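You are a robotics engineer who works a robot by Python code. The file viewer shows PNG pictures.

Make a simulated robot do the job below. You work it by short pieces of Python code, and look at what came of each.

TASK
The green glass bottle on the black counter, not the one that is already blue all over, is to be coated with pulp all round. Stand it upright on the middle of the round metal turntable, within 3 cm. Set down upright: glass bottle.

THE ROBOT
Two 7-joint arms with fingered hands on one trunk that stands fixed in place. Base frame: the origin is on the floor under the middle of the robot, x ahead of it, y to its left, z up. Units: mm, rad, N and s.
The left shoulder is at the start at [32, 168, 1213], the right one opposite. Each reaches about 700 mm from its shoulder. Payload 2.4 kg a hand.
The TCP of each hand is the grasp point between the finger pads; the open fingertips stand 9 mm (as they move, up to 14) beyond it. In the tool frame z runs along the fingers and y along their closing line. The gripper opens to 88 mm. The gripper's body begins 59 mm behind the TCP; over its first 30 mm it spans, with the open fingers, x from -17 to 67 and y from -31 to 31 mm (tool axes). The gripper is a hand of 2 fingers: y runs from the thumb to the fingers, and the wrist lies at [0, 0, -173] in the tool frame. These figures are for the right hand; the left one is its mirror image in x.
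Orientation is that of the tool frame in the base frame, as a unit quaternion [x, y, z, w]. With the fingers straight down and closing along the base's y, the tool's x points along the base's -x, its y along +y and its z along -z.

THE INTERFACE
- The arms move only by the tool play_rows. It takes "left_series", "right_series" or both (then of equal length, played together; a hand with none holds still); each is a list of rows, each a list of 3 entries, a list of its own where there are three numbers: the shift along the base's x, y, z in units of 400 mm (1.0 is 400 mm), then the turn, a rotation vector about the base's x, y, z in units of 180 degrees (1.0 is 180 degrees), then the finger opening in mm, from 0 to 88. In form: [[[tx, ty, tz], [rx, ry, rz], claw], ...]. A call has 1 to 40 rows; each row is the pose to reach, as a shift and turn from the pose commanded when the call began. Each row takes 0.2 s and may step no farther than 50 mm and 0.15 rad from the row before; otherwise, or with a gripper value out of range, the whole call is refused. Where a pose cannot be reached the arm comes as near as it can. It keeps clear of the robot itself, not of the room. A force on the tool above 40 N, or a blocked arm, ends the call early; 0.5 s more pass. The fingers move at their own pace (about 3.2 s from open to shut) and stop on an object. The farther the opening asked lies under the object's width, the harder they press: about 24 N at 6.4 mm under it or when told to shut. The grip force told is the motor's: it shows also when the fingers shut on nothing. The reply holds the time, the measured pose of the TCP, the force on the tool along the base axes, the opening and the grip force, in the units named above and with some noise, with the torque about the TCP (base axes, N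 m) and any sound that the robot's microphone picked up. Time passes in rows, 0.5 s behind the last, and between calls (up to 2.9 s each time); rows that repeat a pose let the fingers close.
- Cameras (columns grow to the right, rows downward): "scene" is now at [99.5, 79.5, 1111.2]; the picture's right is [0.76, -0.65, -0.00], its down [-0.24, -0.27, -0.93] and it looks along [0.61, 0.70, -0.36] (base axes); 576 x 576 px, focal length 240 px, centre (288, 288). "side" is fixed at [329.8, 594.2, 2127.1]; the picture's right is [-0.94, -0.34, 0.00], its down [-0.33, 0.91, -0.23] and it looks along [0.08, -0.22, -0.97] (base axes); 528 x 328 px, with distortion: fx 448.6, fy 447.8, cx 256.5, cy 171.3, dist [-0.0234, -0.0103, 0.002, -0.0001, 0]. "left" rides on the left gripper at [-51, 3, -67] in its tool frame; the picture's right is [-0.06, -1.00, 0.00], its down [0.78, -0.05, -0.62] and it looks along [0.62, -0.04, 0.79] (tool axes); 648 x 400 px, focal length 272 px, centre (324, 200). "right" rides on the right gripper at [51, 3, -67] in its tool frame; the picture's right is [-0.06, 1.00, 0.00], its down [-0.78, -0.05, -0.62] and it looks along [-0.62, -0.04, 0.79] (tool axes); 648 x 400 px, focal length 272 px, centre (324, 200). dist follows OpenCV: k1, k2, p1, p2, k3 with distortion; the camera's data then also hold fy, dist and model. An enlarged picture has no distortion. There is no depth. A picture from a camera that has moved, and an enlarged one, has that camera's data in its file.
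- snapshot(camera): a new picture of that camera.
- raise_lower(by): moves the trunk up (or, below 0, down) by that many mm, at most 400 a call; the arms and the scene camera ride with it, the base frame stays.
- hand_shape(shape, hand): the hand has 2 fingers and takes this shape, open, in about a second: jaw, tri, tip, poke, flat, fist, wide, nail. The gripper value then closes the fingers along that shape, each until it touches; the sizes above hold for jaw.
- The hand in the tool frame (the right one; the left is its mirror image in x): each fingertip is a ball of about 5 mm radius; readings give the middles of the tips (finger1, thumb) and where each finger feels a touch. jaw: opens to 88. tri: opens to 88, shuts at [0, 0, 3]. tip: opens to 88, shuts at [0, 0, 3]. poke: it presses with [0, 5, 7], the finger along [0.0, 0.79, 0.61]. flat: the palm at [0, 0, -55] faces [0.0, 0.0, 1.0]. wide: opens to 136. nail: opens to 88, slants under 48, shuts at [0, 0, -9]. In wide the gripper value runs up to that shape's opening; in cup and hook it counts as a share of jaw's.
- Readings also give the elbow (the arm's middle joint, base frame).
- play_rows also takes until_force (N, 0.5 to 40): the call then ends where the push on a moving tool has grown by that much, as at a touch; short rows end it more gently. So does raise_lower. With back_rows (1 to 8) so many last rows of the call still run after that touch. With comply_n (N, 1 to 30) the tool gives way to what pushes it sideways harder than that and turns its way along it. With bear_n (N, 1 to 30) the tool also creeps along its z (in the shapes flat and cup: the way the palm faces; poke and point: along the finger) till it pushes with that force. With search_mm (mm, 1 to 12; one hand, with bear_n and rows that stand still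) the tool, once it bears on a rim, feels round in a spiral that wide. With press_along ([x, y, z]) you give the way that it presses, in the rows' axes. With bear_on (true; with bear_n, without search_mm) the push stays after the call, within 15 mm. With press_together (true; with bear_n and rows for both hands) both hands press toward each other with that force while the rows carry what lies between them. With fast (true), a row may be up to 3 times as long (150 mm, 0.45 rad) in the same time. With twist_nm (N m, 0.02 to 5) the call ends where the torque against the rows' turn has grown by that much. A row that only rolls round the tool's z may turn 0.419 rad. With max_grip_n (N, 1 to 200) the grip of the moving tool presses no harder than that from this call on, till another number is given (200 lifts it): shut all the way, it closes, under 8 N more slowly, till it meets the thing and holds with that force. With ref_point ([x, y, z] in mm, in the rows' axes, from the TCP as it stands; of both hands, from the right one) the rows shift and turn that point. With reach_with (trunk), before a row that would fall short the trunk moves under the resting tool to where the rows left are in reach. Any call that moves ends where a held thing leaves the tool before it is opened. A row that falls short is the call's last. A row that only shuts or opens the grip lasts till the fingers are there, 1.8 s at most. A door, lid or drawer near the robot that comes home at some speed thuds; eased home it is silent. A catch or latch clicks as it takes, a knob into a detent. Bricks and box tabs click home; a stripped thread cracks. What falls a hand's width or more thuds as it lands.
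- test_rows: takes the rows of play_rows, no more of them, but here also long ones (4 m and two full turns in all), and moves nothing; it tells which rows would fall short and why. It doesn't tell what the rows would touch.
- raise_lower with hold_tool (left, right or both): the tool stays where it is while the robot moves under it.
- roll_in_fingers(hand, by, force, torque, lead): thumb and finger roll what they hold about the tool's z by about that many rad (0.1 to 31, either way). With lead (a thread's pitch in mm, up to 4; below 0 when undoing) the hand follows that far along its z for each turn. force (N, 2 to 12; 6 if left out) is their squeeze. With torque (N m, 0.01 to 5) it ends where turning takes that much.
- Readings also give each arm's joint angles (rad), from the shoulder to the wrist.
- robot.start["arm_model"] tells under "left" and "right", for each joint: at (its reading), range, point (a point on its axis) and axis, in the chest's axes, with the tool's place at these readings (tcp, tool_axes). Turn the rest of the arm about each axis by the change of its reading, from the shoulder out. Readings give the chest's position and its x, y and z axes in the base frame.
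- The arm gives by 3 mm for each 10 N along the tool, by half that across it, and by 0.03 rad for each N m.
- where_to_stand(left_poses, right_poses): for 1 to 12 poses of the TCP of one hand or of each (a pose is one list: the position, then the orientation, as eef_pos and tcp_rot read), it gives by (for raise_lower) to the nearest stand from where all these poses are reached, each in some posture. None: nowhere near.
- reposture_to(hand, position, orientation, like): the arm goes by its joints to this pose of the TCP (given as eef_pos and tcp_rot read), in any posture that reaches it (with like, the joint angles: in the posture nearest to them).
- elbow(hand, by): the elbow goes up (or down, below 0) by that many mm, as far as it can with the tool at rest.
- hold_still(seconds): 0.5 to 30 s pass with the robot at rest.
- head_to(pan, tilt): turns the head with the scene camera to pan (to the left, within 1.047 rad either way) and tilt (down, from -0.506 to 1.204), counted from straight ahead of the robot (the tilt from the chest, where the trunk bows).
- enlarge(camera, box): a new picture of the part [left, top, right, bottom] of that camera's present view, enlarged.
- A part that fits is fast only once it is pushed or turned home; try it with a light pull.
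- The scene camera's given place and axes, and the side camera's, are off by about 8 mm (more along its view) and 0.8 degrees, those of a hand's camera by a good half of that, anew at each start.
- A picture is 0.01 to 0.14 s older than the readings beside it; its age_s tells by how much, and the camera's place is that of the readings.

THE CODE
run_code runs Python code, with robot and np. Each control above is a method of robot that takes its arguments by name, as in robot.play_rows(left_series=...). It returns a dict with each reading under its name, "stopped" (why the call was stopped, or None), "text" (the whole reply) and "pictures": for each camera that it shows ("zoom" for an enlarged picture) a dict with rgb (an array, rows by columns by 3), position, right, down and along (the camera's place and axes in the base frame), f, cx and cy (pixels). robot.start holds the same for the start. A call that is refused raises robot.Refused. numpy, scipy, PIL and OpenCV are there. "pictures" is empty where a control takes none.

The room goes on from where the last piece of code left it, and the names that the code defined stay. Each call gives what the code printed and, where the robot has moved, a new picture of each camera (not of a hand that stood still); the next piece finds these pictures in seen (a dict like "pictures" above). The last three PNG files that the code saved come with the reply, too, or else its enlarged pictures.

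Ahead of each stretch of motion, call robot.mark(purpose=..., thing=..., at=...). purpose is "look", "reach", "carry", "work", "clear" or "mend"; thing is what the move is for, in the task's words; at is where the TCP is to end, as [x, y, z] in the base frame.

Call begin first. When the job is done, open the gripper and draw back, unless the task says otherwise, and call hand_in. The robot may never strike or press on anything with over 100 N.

Request:
begin()

```text
The code runs in /workdir/runs/start0.
time: 0.0
left_eef_pos: [266.8, 287.9, 1147.0]
left_tcp_rot: [0.0, 1.0, 0.0, -0.001]
left_force: [-1.0, 0.3, 0.7]
left_torque: [-0.01, 0.02, 0.02]
left_finger_gap: 88.0
left_grip_force: 0.0
left_shape: jaw
left_fingertips: [[-0.1, 49.1, 3.3], [-0.1, -49.7, 4.2]]
left_joint angles: [1.187, 1.419, -0.637, 2.22, 1.84, -2.007, 2.402]
left_elbow: [92.7, 434.0, 1208.4]
right_eef_pos: [353.1, 60.0, 1135.9]
right_tcp_rot: [-0.001, 1.0, -0.001, 0.0]
right_force: [1.0, 0.3, -0.8]
right_torque: [-0.03, 0.0, 0.02]
right_finger_gap: 88.1
right_grip_force: 0.0
right_shape: jaw
right_fingertips: [[0.2, 49.1, 4.5], [0.4, -49.4, 3.2]]
right_joint angles: [1.55, 0.086, -1.124, 1.604, 1.508, -2.012, -0.084]
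right_elbow: [302.8, -165.4, 1205.7]
trunk travel left (down, up): [-443.0, 407.0]
chest position: [15.4, 2.7, 1213.5]
chest axes: [[0.9987, 0.0003, -0.0501], [-0.0004, 1.0, -0.0017], [0.0501, 0.0017, 0.9987]]
head pan, tilt: [0.857, 0.368]
at 0 s; pictures: scene, right, left, side
```

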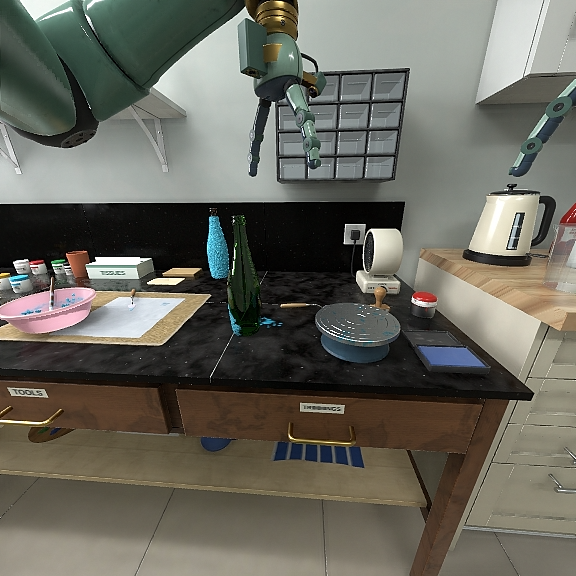

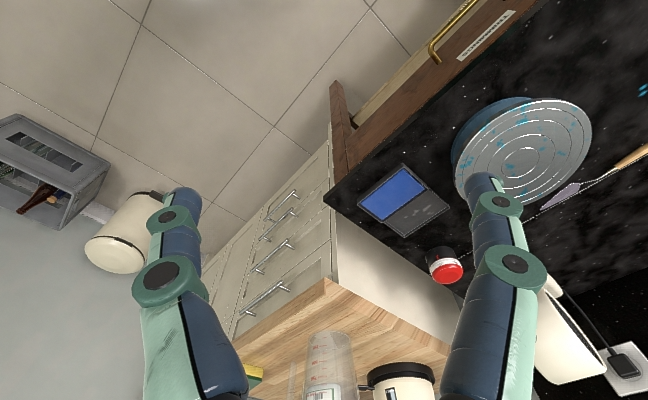

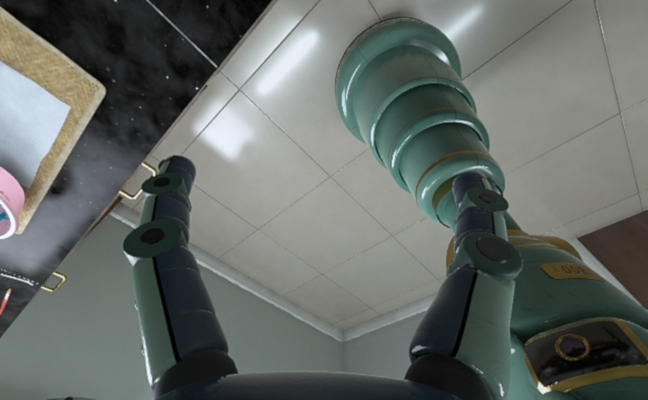

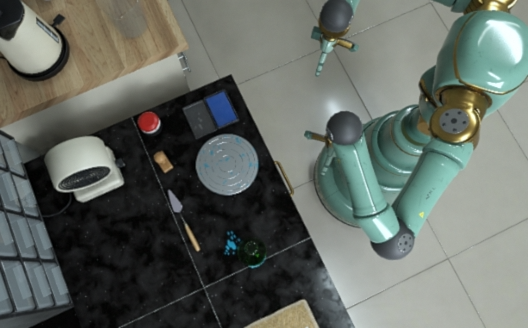

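```python
import json
print(robot.start.keys())
for k,v in robot.start['pictures'].items():
    print(k,{a:b for a,b in v.items() if a!='rgb'})
print(robot.start['arm_model'])
from PIL import Image
z1=robot.enlarge(camera='scene',box=[180,205,320,345])
z2=robot.enlarge(camera='scene',box=[300,270,420,390])
z3=robot.enlarge(camera='side',box=[170,120,320,290])
for i,z in enumerate([z1,z2,z3]):
    p=z['pictures']['zoom']
    print({a:b for a,b in p.items() if a!='rgb'},p['rgb'].shape)
    Image.fromarray(p['rgb']).save(f'z{i}.png')
```

```text
dict_keys(['stopped', 'text', 'time', 'left_eef_pos', 'left_tcp_rot', 'left_force', 'left_torque', 'left_finger_gap', 'left_grip_force', 'left_shape', 'left_fingertips', 'left_joint angles', 'left_elbow', 'right_eef_pos', 'right_tcp_rot', 'right_force', 'right_torque', 'right_finger_gap', 'right_grip_force', 'right_shape', 'right_fingertips', 'right_joint angles', 'right_elbow', 'trunk travel left (down, up)', 'chest position', 'chest axes', 'head pan, tilt', 'pictures', 'arm_model'])
scene {'position': array([  99.5,   79.5, 1111.2]), 'right': array([ 0.756 , -0.6546, -0.0012]), 'down': array([-0.2381, -0.2733, -0.932 ]), 'along': array([ 0.6098,  0.7048, -0.3625]), 'f': 239.8, 'cx': 288.0, 'cy': 288.0, 'age_s': 0.042}
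right {'position': array([ 301.3,   61.3, 1204.2]), 'right': array([ 6.120e-02,  9.982e-01, -1.000e-04]), 'down': array([ 0.7841, -0.0481,  0.6188]), 'along': array([ 0.6176, -0.0379, -0.7855]), 'f': 272.0, 'cx': 324.0, 'cy': 200.0, 'age_s': 0.022}
left {'position': array([ 317.5,  291.6, 1214.1]), 'right': array([ 6.120e-02, -9.981e-01, -5.000e-04]), 'down': array([-0.7844, -0.0484,  0.6184]), 'along': array([-0.6172, -0.0376, -0.7859]), 'f': 272.0, 'cx': 324.0, 'cy': 200.0, 'age_s': 0.017}
side {'position': array([ 329.8,  594.2, 2127.1]), 'right': array([-0.9407, -0.3392,  0.    ]), 'down': array([-0.3298,  0.9148, -0.233 ]), 'along': array([ 0.079 , -0.2192, -0.9725]), 'f': 448.6, 'cx': 256.5, 'cy': 171.3, 'fy': 447.8, 'dist': array([-0.0234, -0.0103,  0.002 , -0.0001,  0.    ]), 'model': 'radial', 'age_s': 0.035}
{'left': {'at': [1.18647, 1.41913, -0.63757, 2.21971, 1.83905, -2.00783, 2.40157], 'range': [[-1.15192, 2.96706], [-0.40143, 2.56563], [-2.56563, 2.56563], [0.03491, 2.51327], [-2.86234, 2.86234], [-2.00713, 2.00713], [-3.00197, 3.00197]], 'point': [[16.3, 101.7, 0.4], [16.3, 165.8, 0.5], [27.7, 246.0, -3.9], [77.4, 430.6, 0.3], [141.5, 397.3, 44.0], [241.4, 283.6, 120.8], [244.3, 283.7, 65.9]], 'axis': [[0.0001, -1.0, -0.0017], [0.3721, -0.0015, 0.9282], [-0.1402, -0.9886, 0.0546], [0.5159, -0.12, -0.8482], [-0.5886, 0.6698, -0.4527], [-0.7369, -0.6748, -0.0402], [-0.052, -0.0027, 0.9986]], 'slides': [False, False, False, False, False, False, False], 'tcp': [250.4, 284.1, -52.1], 'tool_axes': [[-0.9986, -0.0007, -0.052], [-0.0009, 1.0, 0.0027], [0.052, 0.0027, -0.9986]]}, 'right': {'at': [1.5495, 0.0857, -1.12469, 1.60413, 1.50849, -2.01236, -0.08325], 'range': [[-1.15192, 2.96706], [-0.40143, 2.56563], [-2.56563, 2.56563], [0.03491, 2.51327], [-2.86234, 2.86234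], [-2.00713, 2.00713], [-3.00197, 3.00197]], 'point': [[16.3, -105.8, 0.1], [16.3, -169.8, 0.0], [97.1, -176.8, -1.5], [288.0, -168.3, 6.9], [319.6, -97.9, 41.3], [328.4, 55.0, 114.6], [331.3, 55.0, 59.6]], 'axis': [[0.0001, -1.0, -0.0017], [-0.0183, 0.0017, -0.9998], [0.9962, -0.0854, -0.0184], [-0.0204, -0.4314, 0.9019], [0.0517, 0.9004, 0.4319], [0.9952, -0.0822, 0.0522], [0.0525, 0.0014, -0.9986]], 'slides': [False, False, False, False, False, False, False], 'tcp': [337.5, 55.2, -58.3], 'tool_axes': [[-0.9986, -0.001, -0.0525], [-0.001, 1.0, 0.0014], [0.0525, 0.0014, -0.9986]]}}
{'position': array([  99.5,   79.5, 1111.2]), 'right': array([ 0.756 , -0.6546, -0.0012]), 'down': array([-0.2381, -0.2733, -0.932 ]), 'along': array([ 0.6098,  0.7048, -0.3625]), 'f': 986.5, 'cx': 444.3, 'cy': 341.5, 'age_s': 0.042} (576, 576, 3)
{'position': array([  99.5,   79.5, 1111.2]), 'right': array([ 0.756 , -0.6546, -0.0012]), 'down': array([-0.2381, -0.2733, -0.932 ]), 'along': array([ 0.6098,  0.7048, -0.3625]), 'f': 1150.9, 'cx': -57.6, 'cy': 86.4, 'age_s': 0.042} (576, 576, 3)
{'position': array([ 329.8,  594.2, 2127.1]), 'right': array([-0.9407, -0.3392,  0.    ]), 'down': array([-0.3298,  0.9148, -0.233 ]), 'along': array([ 0.079 , -0.2192, -0.9725]), 'f': 863.8, 'cx': 286.0, 'cy': 99.1, 'age_s': 0.035} (328, 528, 3)
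at 0 s; pictures: z0.png, z1.png, z2.png
```

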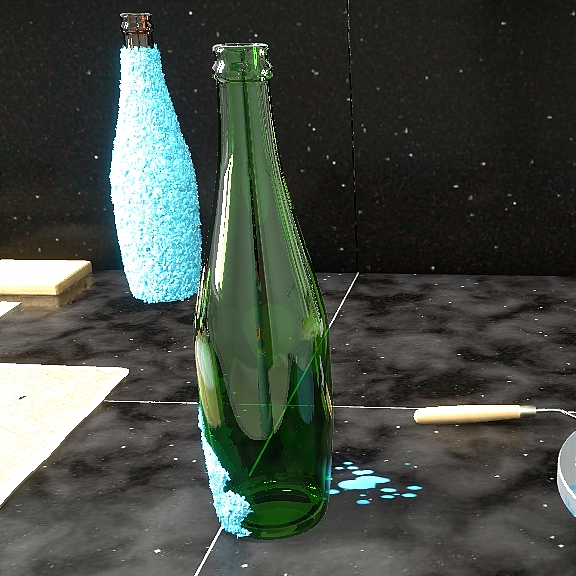

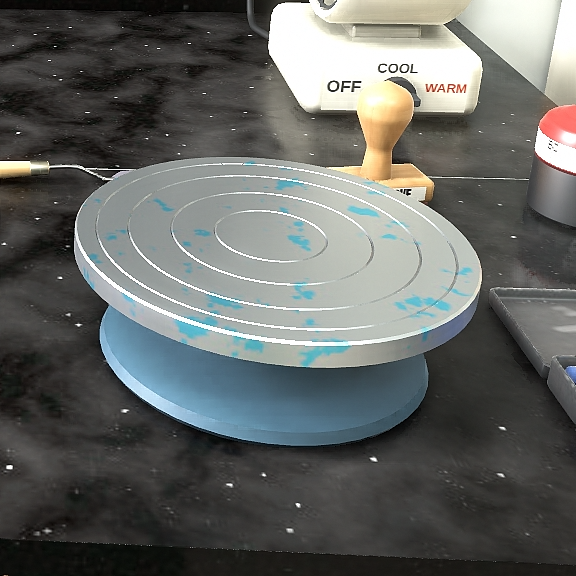

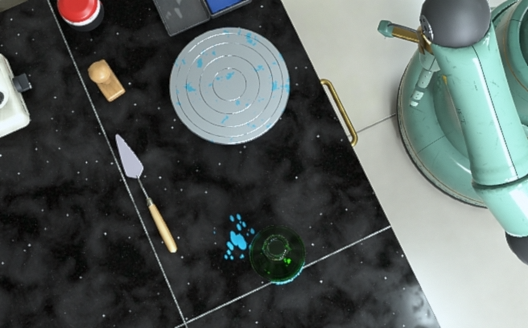

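```python
import cv2
P0=robot.start['pictures']
Z1,Z2,Z3=[z['pictures']['zoom'] for z in (z1,z2,z3)]
def ray(p,u,v):
    if 'dist' in p:
        K=np.array([[p['f'],0,p['cx']],[0,p['fy'],p['cy']],[0,0,1]])
        x,y=cv2.undistortPoints(np.array([[[u,v]]],float),K,np.array(p['dist']))[0,0]
    else:
        x=(u-p['cx'])/p['f'];y=(v-p['cy'])/p['f']
    d=p['right']*x+p['down']*y+p['along']
    return np.array(p['position'],float),d/np.linalg.norm(d)
def tri(rs):
    A=np.zeros((3,3));b=np.zeros(3)
    for o,d in rs:
        M=np.eye(3)-np.outer(d,d);A+=M;b+=M@o
    X=np.linalg.solve(A,b)
    return X.round(1),[round(float(np.linalg.norm(np.cross(X-o,d))),1) for o,d in rs]
def onz(r,z):
    o,d=r;return (o+d*(z-o[2])/d[2]).round(1)
def proj(p,X):
    d=np.array(X)-p['position'];zz=d@p['along']
    return np.array([p['cx']+p['f']*(d@p['right'])/zz,p['cy']+p.get('fy',p['f'])*(d@p['down'])/zz]).T
z4=robot.enlarge(camera='right',box=[440,80,610,220]);Z4=z4['pictures']['zoom']
z5=robot.enlarge(camera='side',box=[215,222,295,277]);Z5=z5['pictures']['zoom']
z6=robot.enlarge(camera='side',box=[180,128,280,200]);Z6=z6['pictures']['zoom']
for i,p in enumerate([Z4,Z5,Z6]):
    Image.fromarray(p['rgb']).save(f'y{i}.png')
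print('tt centre',tri([ray(Z2,271,235),ray(Z3,229.5,86),ray(P0['right'],522,155)]))
print('bottle top',tri([ray(Z1,241,46),ray(Z3,276,247)]))
print('bottle bot',tri([ray(Z1,275,512),ray(Z3,278,259)]))
print('counter corner',tri([ray(P0['scene'],533,392),ray(P0['side'],231,74),ray(P0['right'],323,196)]))
```

```text
tt centre (array([511.2, 325.5, 864.1]), [3.8, 10.1, 6.4])
bottle top (array([ 362.2,  534.4, 1070.2]), [2.9, 2.9])
bottle bot (array([362.1, 534.5, 801.1]), [2.8, 2.8])
counter corner (array([615.1,  37.1, 804.6]), [9.5, 15.8, 8.0])
at 0 s; pictures: y0.png, y1.png, y2.png
```

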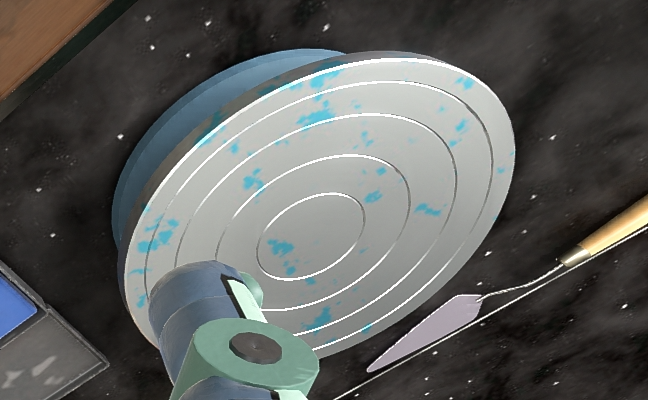

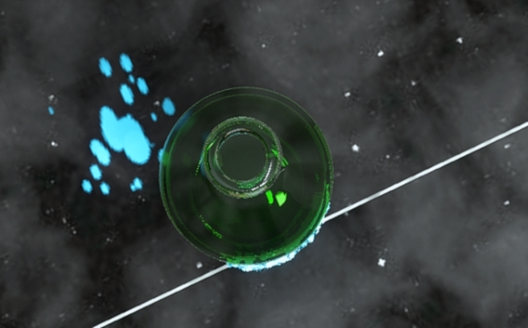

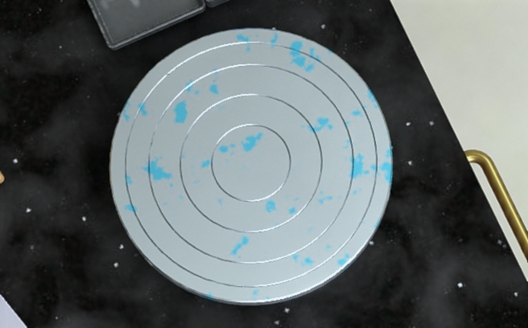

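```python
z7=robot.enlarge(camera='scene',box=[190,0,380,190]);Z7=z7['pictures']['zoom']
z8=robot.enlarge(camera='scene',box=[205,208,275,278]);Z8=z8['pictures']['zoom']
z9=robot.enlarge(camera='side',box=[270,10,400,185]);Z9=z9['pictures']['zoom']
for i,p in enumerate([Z7,Z8,Z9]):
    Image.fromarray(p['rgb']).save(f'x{i}.png')
print('tt centre',tri([ray(Z2,271,234),ray(Z6,251,162.5),ray(Z4,312,237)]))
print(tri([ray(Z2,271,234),ray(Z6,251,162.5)]),tri([ray(Z2,271,234),ray(Z4,312,237)]),tri([ray(Z6,251,162.5),ray(Z4,312,237)]))
```

```text
tt centre (array([514.8, 324.6, 866.9]), [7.9, 8.6, 3.6])
(array([515.4, 323.2, 863.9]), [7.9, 7.9]) (array([524.9, 338.7, 853.6]), [0.9, 0.9]) (array([515.1, 321.3, 875.6]), [4.1, 4.1])
at 0 s; pictures: x0.png, x1.png, x2.png
```

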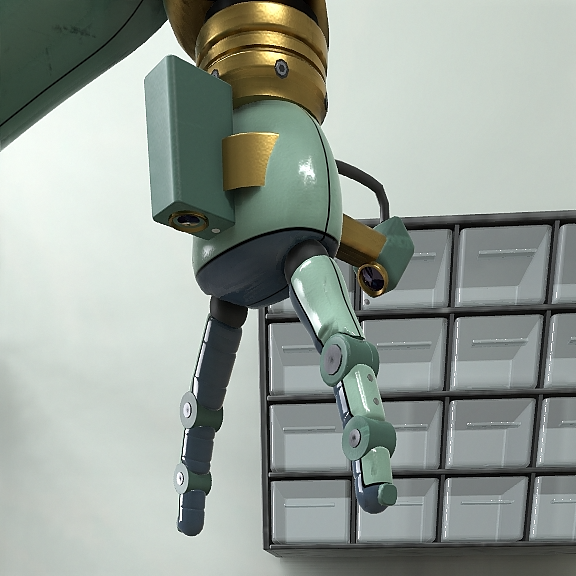

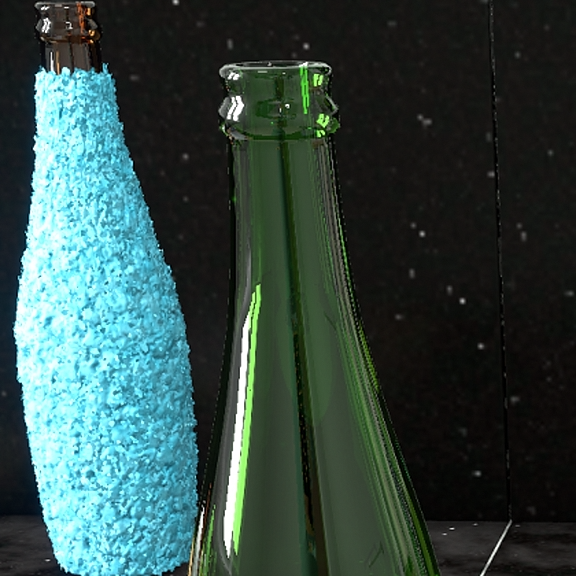

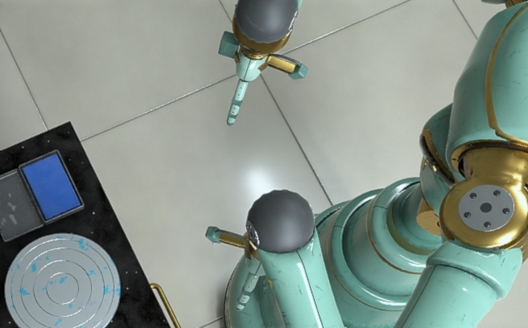

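```python
from scipy.spatial.transform import Rotation as Rot
s=robot.start
def tips(s,h):
    R=Rot.from_quat(s[h+'_tcp_rot']);return np.array(s[h+'_eef_pos'])+R.apply(np.array(s[h+'_fingertips']))
LT,RT=tips(s,'left'),tips(s,'right')
print(LT,RT)
print(proj(Z7,LT),proj(Z9,LT),proj(Z9,RT),proj(P0['scene'],RT),proj(P0['right'],RT),proj(P0['left'],LT))
ZA=robot.enlarge(camera='scene',box=[476,110,576,210])['pictures']['zoom']
ZB=robot.enlarge(camera='scene',box=[390,270,550,430])['pictures']['zoom']
ZC=robot.enlarge(camera='right',box=[290,150,520,295])['pictures']['zoom']
print(proj(ZA,RT))
for i,p in enumerate([ZA,ZB,ZC]):
    Image.fromarray(p['rgb']).save(f'w{i}.png')
```

```text
[[ 266.89339981  337.         1143.6998066 ]
 [ 266.89159981  238.2        1142.7998084 ]] [[ 352.8018096   109.09040362 1131.3018096 ]
 [ 352.798807     10.59299761 1132.798807  ]]
[[184.63648082 497.26595897]
 [378.32690441 468.56623107]] [[238.08489886 314.86749982]
 [262.54659289 241.66416247]] [[227.63161738 133.00034696]
 [250.99166205  67.38095304]] [[533.60878684 163.65144337]
 [866.49142879 137.35044031]] [[482.55196627 178.09995498]
 [180.27634203 195.86960434]] [[168.93310472 180.6484863 ]
 [477.05480356 194.48478999]]
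[[ 331.55260481  309.18091447]
 [2248.61235681  157.71433724]]
at 0 s; pictures: w0.png, w1.png, w2.png
```

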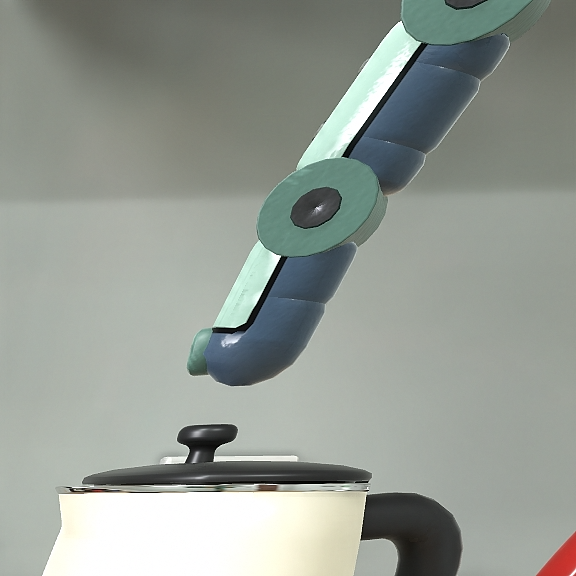

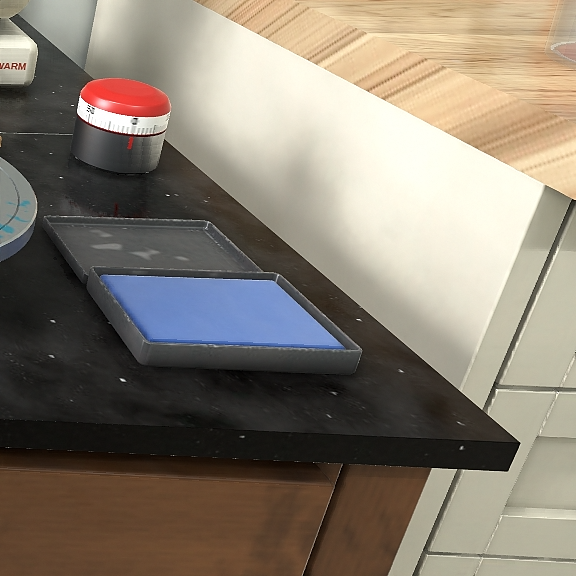

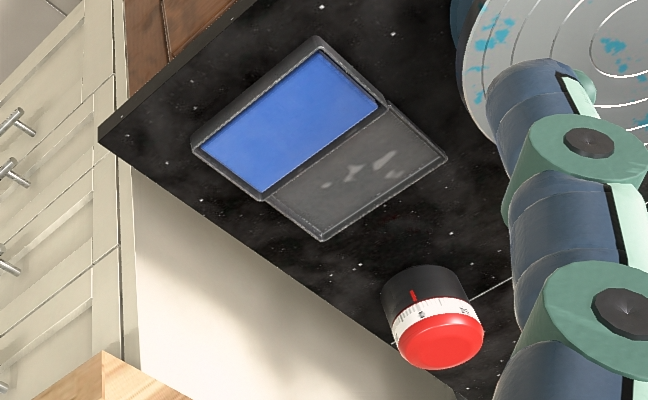

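```python
from scipy.optimize import least_squares
obs=[('LT0','scene',Z7,190,522),('LT1','scene',Z7,373,496),('RT0','scene',ZA,250,348),('RT0','side',Z9,231,120),('LT0','side',Z9,243,304),
('tt','scene',Z2,271,234),('tt','side',Z6,251,162.5),('tt','right',Z4,312,237),
('cc','scene',ZB,520,443),('cc','side',Z9,70,122),('cc','right',ZC,98,141),
('red','scene',ZB,124,92),('red','side',P0['side'],149,121.5),('red','right',ZC,441,343),
('i1','scene',ZB,361,349),('i1','right',ZC,193,149),('i1','side',Z9,57,151),
('i2','scene',ZB,147,343),('i2','right',ZC,316,41),('i2','side',Z9,85,207),
('i3','scene',ZB,44,217),('i3','right',ZC,446,157),
('bt','scene',Z8,276,66),('bt','side',Z5,241,155),
('kt','right',Z4,369,371),('kt','side',Z3,118,135),
('kf','scene',Z1,535,411),('kf','right',Z4,562,262),('kf','side',Z3,149,200),
('kh','scene',Z1,415,416),('kh','side',Z3,174,251),
('spl','scene',Z1,362,482),('spl','side',Z5,125,134)]
known={'LT0':LT[0],'LT1':LT[1],'RT0':RT[0]}
def bundle(obs,known,cams):
    names=sorted({o[0] for o in obs})
    rays=[ray(*o[2:]) for o in obs]
    X0=[known[n] if n in known else tri([r for o,r in zip(obs,rays) if o[0]==n])[0] for n in names]
    cn=list(cams)
    def fix(x,c,p,r):
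        e=x[6*cn.index(c):6*cn.index(c)+6]
        B=np.array([p['right'],p['down'],p['along']]).T
        return r[0]+B@e[:3],Rot.from_rotvec(B@e[3:]).apply(r[1])
    def res(x):
        X=x[6*len(cn):].reshape(-1,3);out=[]
        for o,r in zip(obs,rays):
            oo,d=fix(x,o[1],o[2],r);v=X[names.index(o[0])]-oo
            out+=list(np.cross(v,d)/(0.5+0.0012*np.linalg.norm(v)))
        for i,c in enumerate(cn):
            out+=list(x[6*i:6*i+3]/(cams[c][0]*np.array([1,1,1.5])))+list(x[6*i+3:6*i+6]/cams[c][1])
        for n in known: out+=list((X[names.index(n)]-known[n])/1.5)
        return np.array(out)
    r=least_squares(res,np.r_[np.zeros(6*len(cn)),np.ravel(X0)],x_scale='jac')
    sd=np.sqrt(np.diag(np.linalg.inv(r.jac.T@r.jac)))
    for i,c in enumerate(cn): print(c,r.x[6*i:6*i+3].round(1),np.degrees(r.x[6*i+3:6*i+6]).round(2))
    X=dict(zip(names,r.x[6*len(cn):].reshape(-1,3)))
    for n,d in zip(names,sd[6*len(cn):].reshape(-1,3)): print(n,X[n].round(1),d.round(1))
    print([(o[0],o[1],round(float(np.linalg.norm(r.fun[3*i:3*i+3])),1)) for i,o in enumerate(obs)])
    return X,(lambda c,p,u,v:fix(r.x,c,p,ray(p,u,v)))
X,cray=bundle(obs,known,{'scene':(6,0.01),'side':(6,0.01),'right':(3.5,0.006)})
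# bottle profile
bt=X['bt']
def prof(p,ul,ur,v):
    out=[]
    for u in (ul,ur):
        o,d=cray('scene',p,u,v);t=((bt-o)[:2]@d[:2])/(d[:2]@d[:2]);out.append(o+t*d)
    return ((out[0]+out[1])/2).round(1),round(float(np.linalg.norm(out[0]-out[1])),1)
for a in [(220,332,72),(226,328,91),(219,340,120),(231,331,143),(229,337,200),(227,350,280),(218,378,380)]: print(prof(Z8,*a))
for a in [(196,330,340),(218,327,510)]: print(prof(Z1,*a))
```

```text
scene [-1.2  0.2 -9.4] [0.62 0.09 0.4 ]
side [-2.   4.2  2.6] [-0.51 -0.14 -0.01]
right [ 0.4 -0.5 -0.6] [ 0.04  0.02 -0.02]
LT0 [ 266.9  336.5 1143.1] [1.2 1.3 1.1]
LT1 [ 266.7  238.4 1142.7] [1.3 1.3 1. ]
RT0 [ 353.3  109.1 1132.1] [1.3 1.3 1.1]
bt [ 364.8  547.1 1078.4] [2.4 3.1 2.4]
cc [622.1  39.8 797.5] [4.3 2.9 5.2]
i1 [619.6 103.8 814.7] [4.1 2.6 4.8]
i2 [541.5 178.  813.9] [3.4 2.3 4.3]
i3 [645.  279.7 805.4] [5.6 3.3 5.6]
kf [579.6 532.8 808. ] [3.8 3.7 4.6]
kh [514.5 592.4 803.7] [3.7 4.1 4.6]
kt [662.2 456.  806.2] [4.3 3.5 5. ]
red [786.2 289.9 855.6] [5.1 3.1 4.7]
spl [429.3 544.2 799.1] [3.3 3.7 4.3]
tt [519.2 333.5 861.2] [3.1 2.5 3.6]
[('LT0', 'scene', 0.5), ('LT1', 'scene', 0.1), ('RT0', 'scene', 0.3), ('RT0', 'side', 0.8), ('LT0', 'side', 0.6), ('tt', 'scene', 0.6), ('tt', 'side', 0.3), ('tt', 'right', 0.6), ('cc', 'scene', 0.6), ('cc', 'side', 0.3), ('cc', 'right', 0.6), ('red', 'scene', 0.7), ('red', 'side', 0.1), ('red', 'right', 0.5), ('i1', 'scene', 0.4), ('i1', 'right', 0.4), ('i1', 'side', 0.1), ('i2', 'scene', 0.9), ('i2', 'right', 1.1), ('i2', 'side', 1.1), ('i3', 'scene', 0.0), ('i3', 'right', 0.0), ('bt', 'scene', 0.2), ('bt', 'side', 0.2), ('kt', 'right', 0.1), ('kt', 'side', 0.1), ('kf', 'scene', 0.2), ('kf', 'right', 0.1), ('kf', 'side', 0.4), ('kh', 'scene', 0.4), ('kh', 'side', 0.6), ('spl', 'scene',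 0.4), ('spl', 'side', 0.6)]
(array([ 364.7,  546.7, 1076.9]), 28.6)
(array([ 364.6,  546.8, 1072.2]), 26.2)
(array([ 364.6,  546.7, 1064.8]), 31.2)
(array([ 364.6,  546.8, 1058.9]), 25.9)
(array([ 364.1,  547.1, 1044.2]), 28.2)
(array([ 363.9,  547.1, 1023. ]), 32.6)
(array([364.2, 546.5, 995.6]), 43.2)
(array([363.9, 544.6, 915.3]), 76.1)
(array([362.2, 546.3, 803.2]), 66.5)
at 0 s; pictures: none, as the robot has not moved
```

```python
def Rside(yaw,pitch=0):
    return Rot.from_euler('z',yaw,degrees=True)*Rot.from_euler('y',-90+pitch,degrees=True)*Rot.from_quat([0,1,0,0])
cmd_p=np.array(s['left_eef_pos']);cmd_R=Rot.from_quat(s['left_tcp_rot'])
def rows_of(poses):
    return [[((np.array(p)-cmd_p)/400).tolist(),((R*cmd_R.inv()).as_rotvec()/np.pi).tolist(),float(g)] for p,R,g in poses]
def ease(t): return t*t*(3-2*t)
def seg(p0,R0,p1,R1,g0,g1,n):
    w=(R1*R0.inv()).as_rotvec()
    return [(np.array(p0)+(np.array(p1)-p0)*ease(i/n),Rot.from_rotvec(w*ease(i/n))*R0,g0+(g1-g0)*i/n) for i in range(1,n+1)]
B=np.array([364.5,546.7,1050.]);T=np.array([519.2,333.5,1113.])
for yaw,yaw2 in [(30,10),(45,20),(55,30)]:
    R=Rside(yaw);a=R.apply([0,0,1]);R2=Rside(yaw2);a2=R2.apply([0,0,1])
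    ps=seg(cmd_p,cmd_R,B-a*95,R,88,88,20)+[(B,R,88),(B+[0,0,100],R,88),(T+[0,0,37],R2,88),(T,R2,88),(T-a2*110,R2,88)]
    print(yaw,R.as_matrix().round(2).tolist(),robot.test_rows(left_series=rows_of(ps))['text'])
```

```text
30 [[-0.0, -0.5, 0.87], [-0.0, 0.87, 0.5], [-1.0, 0.0, -0.0]] left hand would fall short: row 23, 24, 25 (row 23: joint 3, 7 at its end (1 is at the shoulder); short by 161.0 mm and 0.227 rad; another posture of the arm reaches the last pose; with reach_with the robot looks for a place from which the rows are in reach)
left fingertips at the last pose, as now bent (base frame): [[404.0, 362.0, 1114.0], [421.0, 264.0, 1114.0]]
45 [[-0.0, -0.71, 0.71], [-0.0, 0.71, 0.71], [-1.0, 0.0, -0.0]] left hand would fall short: row 10, 11, 12, 13, 14, 15, 18, 19, 20, 21, 23, 24, 25 (row 10: joint 4 at its end (1 is at the shoulder); short by 15.0 mm and 0.14 rad; another posture of the arm reaches the last pose; with reach_with the robot looks for a place from which the rows are in reach)
left fingertips at the last pose, as now bent (base frame): [[400.0, 342.0, 1114.0], [434.0, 249.0, 1114.0]]
55 [[0.0, -0.82, 0.57], [-0.0, 0.57, 0.82], [-1.0, -0.0, -0.0]] left hand would fall short: row 9, 10, 11, 12, 13, 14, 15, 16, 17, 18, 19, 20, 21, 22, 23, 24, 25 (row 9: joint 4 at its end (1 is at the shoulder); short by 3.0 mm and 0.035 rad; another posture of the arm reaches the last pose; with reach_with the robot looks for a place from which the rows are in reach)
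left fingertips at the last pose, as now bent (base frame): [[400.0, 321.0, 1114.0], [450.0, 235.0, 1114.0]]
at 0 s; pictures: scene, side
```

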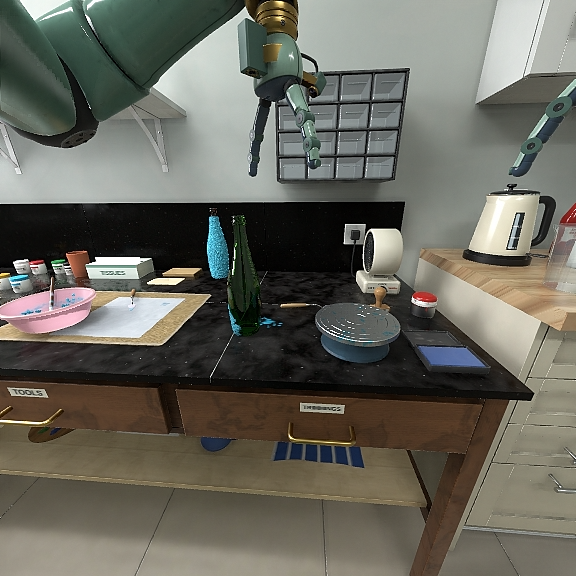

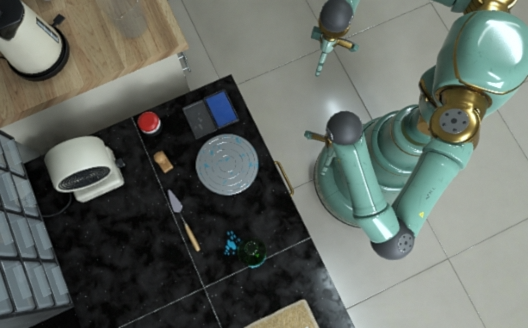

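```python
M=s['arm_model']['left'];q0=np.array(M['at']);lo,hi=np.array(M['range']).T
AX=np.array(M['axis']);AX/=np.linalg.norm(AX,axis=1)[:,None];PT=np.array(M['point'])
CP=np.array(s['chest position']);CR=Rot.from_matrix(np.array(s['chest axes']).T).as_matrix()
TA=Rot.from_matrix(np.array(M['tool_axes']).T).as_matrix()
def fk(q,dz=0):
    R=CR.copy();t=CP+[0,0,dz];pts=[]
    for i in range(7):
        pts.append(R@PT[i]+t)
        Ri=cv2.Rodrigues(AX[i]*(q[i]-q0[i]))[0]
        t=t+R@(PT[i]-Ri@PT[i]);R=R@Ri
    return R@M['tcp']+t,R@TA,np.array(pts)
print(fk(q0))
def ik(p,R,q,dz=0,w=1.0):
    Rm=R.as_matrix()
    def f(x):
        a,b,_=fk(x,dz);return np.r_[a-p,200*Rot.from_matrix(b@Rm.T).as_rotvec(),w*(x-q)]
    r=least_squares(f,np.clip(q,lo+1e-3,hi-1e-3),bounds=(lo,hi))
    return r.x,np.linalg.norm(r.fun[:6])
def job(yaw,yaw2,pitch):
    R=Rside(yaw,pitch);a=R.apply([0,0,1]);R2=Rside(yaw2,pitch);a2=R2.apply([0,0,1])
    keys=[(cmd_p,cmd_R),(B-a*85,R),(B,R),(B+[0,0,100],R),(T+[0,0,37],R2),(T,R2),(T-a2*100,R2)]
    ps=[];ends=[]
    for k0,k1,n in zip(keys,keys[1:],[18,3,3,8,2,4]):
        ps+=seg(*k0,*k1,88,88,n);ends.append(len(ps)-1)
    return ps,ends
for yaw,yaw2,pitch in [(30,10,0),(30,10,15),(35,15,25),(45,20,30),(30,10,30),(45,20,45)]:
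    ps,ends=job(yaw,yaw2,pitch);q=q0.copy();print('==',yaw,yaw2,pitch)
    for i,(p,R,g) in enumerate(ps):
        q,e=ik(p,R,q)
        if i in ends or i==9: print(i+1,q.round(2),round(e,1),fk(q)[2][3].round())
    print(robot.test_rows(left_series=rows_of(ps))['text'].split('\n')[0])
```

```text
(array([ 262.76371564,  286.78744837, 1148.43930631]), array([[-0.99999756, -0.00112679,  0.001901  ],
       [-0.00112483,  0.99999884,  0.00103093],
       [-0.00190216,  0.00102879, -0.99999766]]), array([[  31.65966078,  104.40553713, 1212.91080603],
       [  31.6395177 ,  168.50561139, 1212.90225823],
       [  42.77328042,  248.70147266, 1207.80096789],
       [  92.54884861,  433.32363839, 1209.1933519 ],
       [ 158.77086061,  400.11806085, 1249.68316231],
       [ 262.43783083,  286.58016865, 1321.5736785 ],
       [ 262.583556  ,  286.58723584, 1266.59724069]]))
== 30 10 0
10 [ 1.34  2.14 -1.49  2.45  0.71 -0.77  2.59] 0.0 [ -87.  410. 1249.]
18 [ 2.41  2.5  -2.4   2.05 -0.49 -0.32  2.96] 0.0 [ -99.  345. 1053.]
21 [ 2.77  2.35 -2.57  1.72 -0.27 -0.27  2.71] 0.0 [ -20.  371. 1040.]
24 [ 2.51  2.1  -2.3   1.89  0.05 -0.48  2.69] 0.0 [ -29.  412. 1109.]
32 [ 0.62  1.12 -0.55  1.89 -0.14 -0.72  2.87] 0.0 [ 122.  405. 1115.]
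34 [ 0.51  1.06 -0.52  1.84 -0.29 -0.67  2.95] 0.0 [ 117.  398. 1096.]
38 [-0.16  1.15  0.    2.28 -0.36 -0.82  3.  ] 0.0 [  36.  416. 1100.]
left hand would fall short: row 28, 29, 30, 31, 32, 33, 34, 35, 36, 37, 38 (row 28: joint 3, 7 at its end (1 is at the shoulder); short by 34.0 mm and 0.035 rad; another posture of the arm reaches the last pose; with reach_with the robot looks for a place from which the rows are in reach)
== 30 10 15
10 [ 1.24  2.11 -1.27  2.38  1.07 -0.88  2.41] 0.0 [ -73.  414. 1264.]
18 [ 1.91  2.2  -2.1   2.15 -0.02 -0.55  2.97] 0.0 [ -98.  401. 1159.]
21 [ 2.27  1.96 -2.42  1.79 -0.04 -0.48  3.  ] 0.0 [ -24.  426. 1144.]
24 [ 2.03  1.93 -1.91  1.89  0.5  -0.61  2.57] 0.0 [ -29.  431. 1177.]
32 [ 1.71  1.29 -1.75  1.88  0.28 -0.77  3.  ] 0.0 [ 133.  421. 1218.]
34 [ 1.3   1.27 -1.39  1.86  0.16 -0.77  3.  ] 0.0 [ 133.  419. 1185.]
38 [ 0.08  1.52 -0.14  2.32  0.19 -0.94  3.  ] 0.1 [  59.  438. 1198.]
every row is in reach
== 35 15 25
10 [ 1.17  2.03 -1.11  2.34  1.2  -1.05  2.41] 0.0 [ -52.  421. 1266.]
18 [ 1.52  2.06 -1.73  2.19  0.29 -0.74  3.  ] 0.0 [ -71.  420. 1219.]
21 [ 1.8   1.8  -2.04  1.81  0.26 -0.62  3.  ] 0.0 [  -4.  437. 1194.]
24 [ 1.82  1.84 -1.69  1.87  0.71 -0.82  2.52] 0.0 [ -13.  436. 1201.]
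32 [ 1.78  1.23 -1.73  1.84  0.58 -0.94  2.82] 0.0 [ 148.  414. 1227.]
34 [ 1.69  1.22 -1.75  1.84  0.46 -0.89  2.93] 0.0 [ 149.  413. 1216.]
38 [ 1.8   1.45 -1.69  2.28  0.55 -1.15  2.9 ] 0.0 [  90.  434. 1220.]
every row is in reach
== 45 20 30
10 [ 1.11  1.94 -1.    2.32  1.21 -1.23  2.54] 0.0 [ -28.  429. 1263.]
18 [ 1.56  1.93 -1.66  2.21  0.45 -1.07  3.  ] 0.0 [ -38.  431. 1215.]
21 [ 1.84  1.74 -2.04  1.82  0.39 -0.87  3.  ] 0.0 [  15.  439. 1197.]
24 [ 1.96  1.76 -1.77  1.86  0.69 -1.09  2.62] 0.0 [  10.  439. 1200.]
32 [ 1.87  1.17 -1.81  1.81  0.69 -1.05  2.84] 0.0 [ 160.  406. 1240.]
34 [ 1.79  1.16 -1.84  1.81  0.59 -1.    2.94] 0.0 [ 162.  406. 1228.]
38 [ 1.93  1.34 -1.77  2.22  0.69 -1.29  2.92] 0.0 [ 116.  426. 1235.]
every row is in reach
== 30 10 30
10 [ 1.18  2.03 -1.09  2.27  1.34 -1.06  2.27] 0.0 [ -52.  421. 1266.]
18 [ 1.43  2.08 -1.6   2.12  0.6  -0.61  2.73] 0.0 [ -74.  418. 1232.]
21 [ 1.45  1.79 -1.72  1.77  0.5  -0.5   2.82] 0.0 [  -2.  438. 1214.]
24 [ 1.47  1.84 -1.38  1.81  0.96 -0.73  2.35] 0.0 [ -14.  436. 1225.]
32 [ 1.52  1.23 -1.36  1.79  0.77 -0.95  2.52] 0.0 [ 147.  415. 1207.]
34 [ 1.43  1.24 -1.39  1.8   0.67 -0.88  2.61] 0.0 [ 145.  415. 1197.]
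38 [ 1.52  1.48 -1.32  2.2   0.78 -1.08  2.64] 0.0 [  83.  435. 1215.]
every row is in reach
== 45 20 45
10 [ 1.09  1.85 -0.88  2.16  1.4  -1.39  2.4 ] 0.0 [  -6.  434. 1255.]
18 [ 1.08  1.89 -1.09  2.03  0.98 -1.07  2.75] 0.0 [ -14.  433. 1255.]
21 [ 1.01  1.68 -1.18  1.71  0.89 -0.9   2.72] 0.0 [  33.  440. 1225.]
24 [ 1.16  1.68 -0.94  1.69  1.06 -1.19  2.45] 0.0 [  31.  440. 1231.]
32 [ 1.34  1.02 -0.96  1.63  0.85 -1.41  2.39] 0.0 [ 190.  388. 1184.]
34 [ 1.25  1.04 -0.99  1.65  0.81 -1.33  2.44] 0.0 [ 182.  391. 1172.]
38 [ 1.37  1.16 -0.9   1.96  0.95 -1.6   2.53] 0.0 [ 160.  408. 1198.]
every row is in reach
at 0 s; pictures: scene, side
```

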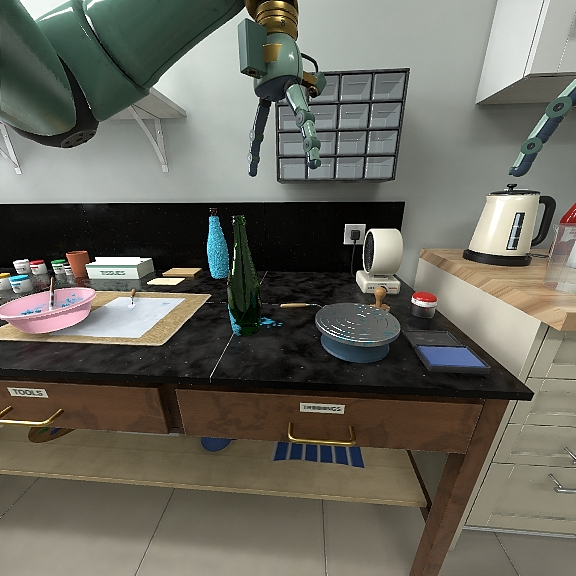

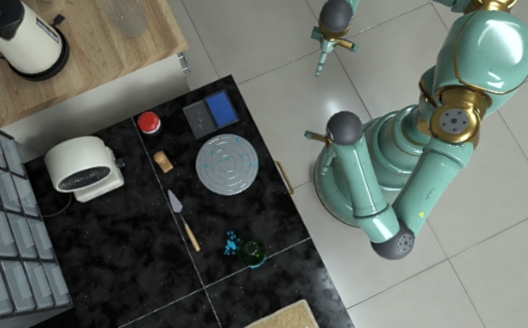

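```python
def go(ps,**kw):
    global cmd_p,cmd_R,last
    last=robot.play_rows(left_series=rows_of(ps),**kw)
    if last['stopped'] is None: cmd_p,cmd_R=np.array(ps[-1][0]),ps[-1][1]
    else: cmd_p,cmd_R=np.array(last['left_eef_pos']),Rot.from_quat(last['left_tcp_rot'])
    print('stopped:',last['stopped']);print('\n'.join(l for l in last['text'].split('\n') if not l.startswith('right')))
    return last
RG=Rside(30,30);aG=RG.apply([0,0,1])
robot.mark(purpose='reach',thing='green glass bottle',at=B.tolist())
r1=go(seg(cmd_p,cmd_R,B-aG*80,RG,88,76,15))
print(cmd_p,cmd_R.as_quat())
```

```text
stopped: None
time: 4.1
left_eef_pos: [302.7, 511.3, 1091.6]
left_tcp_rot: [-0.223, 0.837, 0.128, 0.484]
left_force: [-0.1, -0.3, 0.1]
left_torque: [0.0, -0.01, 0.02]
left_finger_gap: 76.5
left_grip_force: 0.0
left_shape: jaw
left_fingertips: [[0.1, 42.9, 3.4], [0.8, -44.1, 2.6]]
left_joint angles: [1.412, 2.082, -1.599, 2.124, 0.576, -0.597, 2.756]
left_elbow: [-75.9, 417.0, 1234.7]
left joints allow a turn about the tool's z of: [6.283, -1.222]
trunk travel left (down, up): [-443.0, 407.0]
chest position: [15.0, 3.0, 1216.2]
chest axes: [[0.9988, -0.0001, -0.0487], [0.0, 1.0, -0.0019], [0.0487, 0.0019, 0.9988]]
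head pan, tilt: [0.857, 0.368]
[ 304.5         512.05898385 1090.        ] [-0.22414387  0.8365163   0.12940952  0.48296291]
at 4 s; pictures: scene, left, side
```

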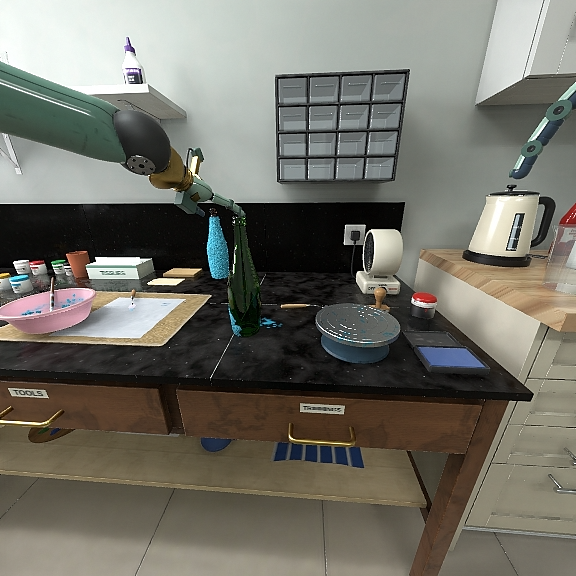

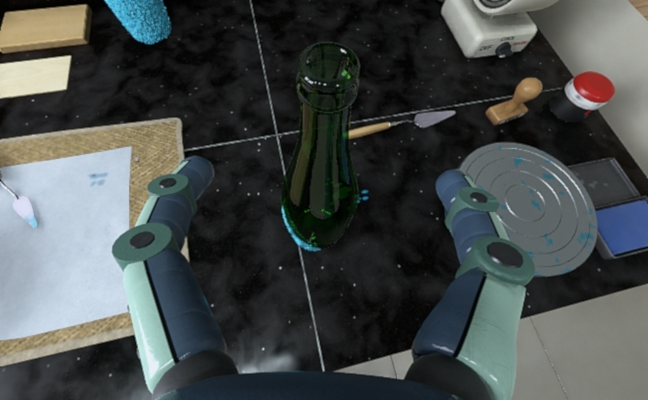

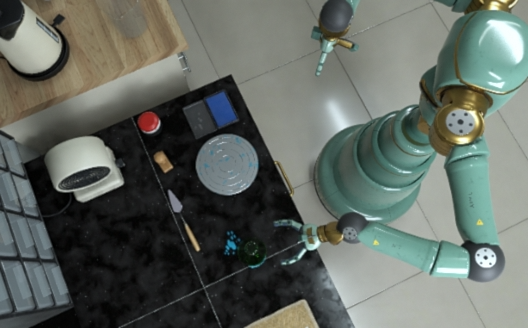

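```python
P1=dict(seen)
L1=robot.enlarge(camera='left',box=[240,25,420,136])['pictures']['zoom']
L2=robot.enlarge(camera='left',box=[340,60,648,290])['pictures']['zoom']
S1=robot.enlarge(camera='side',box=[220,205,330,277])['pictures']['zoom']
def gam(a,g=0.65): return (255*(a/255.)**g).astype(np.uint8)
for i,p in enumerate([L1,L2,S1]):
    Image.fromarray(gam(p['rgb'])).save(f'v{i}.png')
print(proj(L1,X['bt']),proj(L2,X['tt']),proj(L2,X['kt']))
LT1=tips(r1,'left');print(LT1,proj(P1['left'],LT1))
```

```text
[314.94306391 125.44034524] [430.97832203 249.67442039] [309.1300512   91.65486714]
[[ 283.90483087  549.96899588 1089.7478729 ]
 [ 326.21648454  473.94367623 1089.67905505]] [[186.85106242 182.37946328]
 [461.62062075 199.45605115]]
at 4 s; pictures: v0.png, v1.png, v2.png
```

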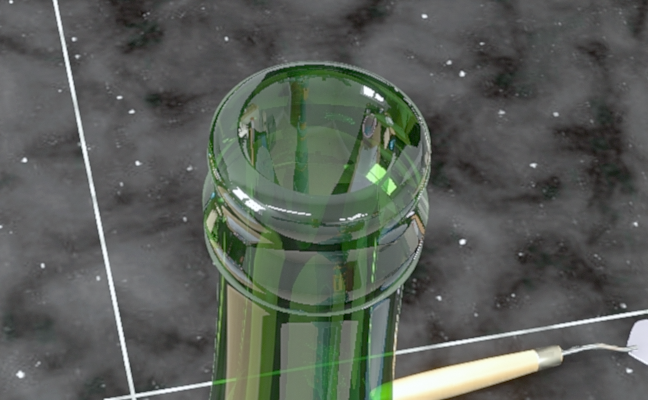

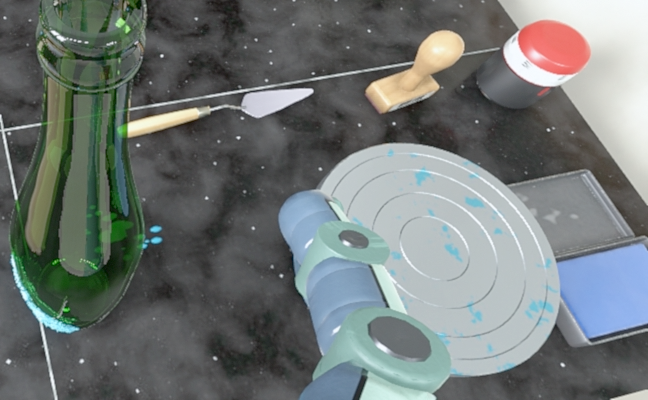

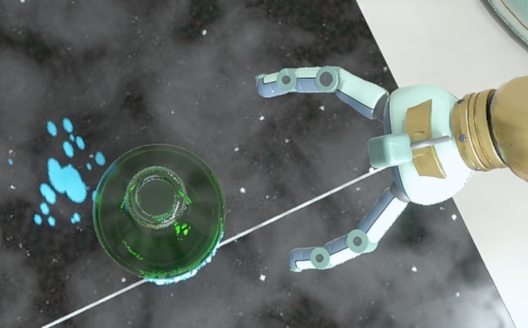

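```python
obs2=obs+[('bt','left',L1,320,135),('tt','left',L2,434,248),('kt','left',L2,313,91),('kf','left',L2,211,111),('red','left',L2,557,42),('i3','left',L2,588,170),
('A0','side',S1,299,260),('A1','side',S1,265,86)]
obs2=[o for o in obs2 if not(o[0]=='i3' and o[1]=='left')]
known2=dict(known,A0=LT1[0],A1=LT1[1])
X,cray=bundle(obs2,known2,{'scene':(6,0.01),'side':(6,0.01),'right':(3.5,0.006),'left':(3.5,0.006)})
bt=X['bt']
for a in [(220,332,72),(226,328,91),(219,340,120),(231,331,143),(229,337,200)]: print(prof(Z8,*a))
```

```text
scene [-1.   1.1 -9.6] [0.77 0.07 0.26]
side [0.2 6.6 8.4] [-0.34 -0.14 -0.19]
right [ 0.5 -0.9 -1.5] [-0.01  0.04 -0.11]
left [ 0.2  1.  -2. ] [-0.21 -0.33  0.1 ]
A0 [ 284.1  550.2 1089.7] [1.3 1.3 1.5]
A1 [ 327.4  474.5 1089.6] [1.2 1.2 1.5]
LT0 [ 266.3  336.  1143.2] [1.1 1.2 1.1]
LT1 [ 266.6  238.5 1142.7] [1.3 1.3 1. ]
RT0 [ 353.   109.  1132.2] [1.3 1.2 1.1]
bt [ 362.6  545.2 1078.9] [1.7 1.9 2.1]
cc [620.1  40.2 800.2] [3.8 2.7 4.6]
i1 [617.5 103.8 817.4] [3.6 2.4 4.1]
i2 [539.5 177.6 816.6] [2.9 2.1 3.8]
i3 [642.  278.6 808.6] [5.  2.9 5. ]
kf [575.6 527.7 813.1] [2.8 2.3 3.8]
kh [511.6 589.  806.9] [2.9 2.8 4.1]
kt [658.5 453.9 808.7] [3.2 2.2 4. ]
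red [783.7 289.8 858.2] [4.  2.3 3.8]
spl [427.1 540.9 802.1] [2.5 2.7 3.7]
tt [517.3 332.7 862.9] [2.2 1.9 3. ]
[('LT0', 'scene', 0.4), ('LT1', 'scene', 0.2), ('RT0', 'scene', 0.3), ('RT0', 'side', 0.8), ('LT0', 'side', 1.0), ('tt', 'scene', 0.7), ('tt', 'side', 0.5), ('tt', 'right', 0.7), ('cc', 'scene', 0.5), ('cc', 'side', 0.3), ('cc', 'right', 0.6), ('red', 'scene', 0.5), ('red', 'side', 0.6), ('red', 'right', 0.8), ('i1', 'scene', 0.4), ('i1', 'right', 0.4), ('i1', 'side', 0.2), ('i2', 'scene', 0.9), ('i2', 'right', 1.1), ('i2', 'side', 1.0), ('i3', 'scene', 0.0), ('i3', 'right', 0.0), ('bt', 'scene', 0.6), ('bt', 'side', 0.3), ('kt', 'right', 0.6), ('kt', 'side', 0.2), ('kf', 'scene', 0.7), ('kf', 'right', 0.2), ('kf', 'side', 1.5), ('kh', 'scene', 0.3), ('kh', 'side', 0.4), ('spl', 'scene', 0.3), ('spl', 'side', 0.5), ('bt', 'left', 0.3), ('tt', 'left', 0.6), ('kt', 'left', 0.5), ('kf', 'left', 1.3), ('red', 'left', 0.7), ('A0', 'side', 0.2), ('A1', 'side', 1.0)]
(array([ 362.9,  544.6, 1077.6]), 28.5)
(array([ 362.9,  544.7, 1072.8]), 26.1)
(array([ 362.9,  544.5, 1065.5]), 31.1)
(array([ 362.9,  544.7, 1059.6]), 25.8)
(array([ 362.4,  544.9, 1044.9]), 28.1)
at 4 s; pictures: none, as the robot has not moved
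```

```python
G=np.array([362.6,545.0,1052.])+3.5*aG
robot.mark(purpose='reach',thing='green glass bottle',at=G.tolist())
r2=go(seg(cmd_p,cmd_R,G,RG,76,46,7))
L3=robot.enlarge(camera='left',box=[180,70,470,250])['pictures']['zoom']
S2=robot.enlarge(camera='side',box=[220,220,308,275])['pictures']['zoom']
C2=robot.enlarge(camera='scene',box=[195,180,275,260])['pictures']['zoom']
for i,p in enumerate([L3,S2,C2]):
    Image.fromarray(gam(p['rgb'])).save(f'v{i}.png')
```

```text
stopped: None
time: 5.9
left_eef_pos: [363.7, 543.7, 1050.8]
left_tcp_rot: [-0.224, 0.836, 0.129, 0.484]
left_force: [-0.2, -0.4, 0.1]
left_torque: [0.03, 0.03, 0.03]
left_finger_gap: 44.4
left_grip_force: 0.0
left_shape: jaw
left_fingertips: [[0.0, 27.0, 3.7], [0.2, -28.2, 2.7]]
left_joint angles: [1.436, 1.81, -1.709, 1.794, 0.485, -0.504, 2.84]
left_elbow: [-5.8, 439.3, 1218.0]
left joints allow a turn about the tool's z of: [6.283, -1.047]
trunk travel left (down, up): [-443.0, 407.0]
chest position: [15.9, 3.0, 1214.9]
chest axes: [[0.9988, -0.0001, -0.0491], [0.0, 1.0, -0.002], [0.0491, 0.002, 0.9988]]
head pan, tilt: [0.857, 0.368]
at 6 s; pictures: scene, left, side, v0.png, v1.png, v2.png
```

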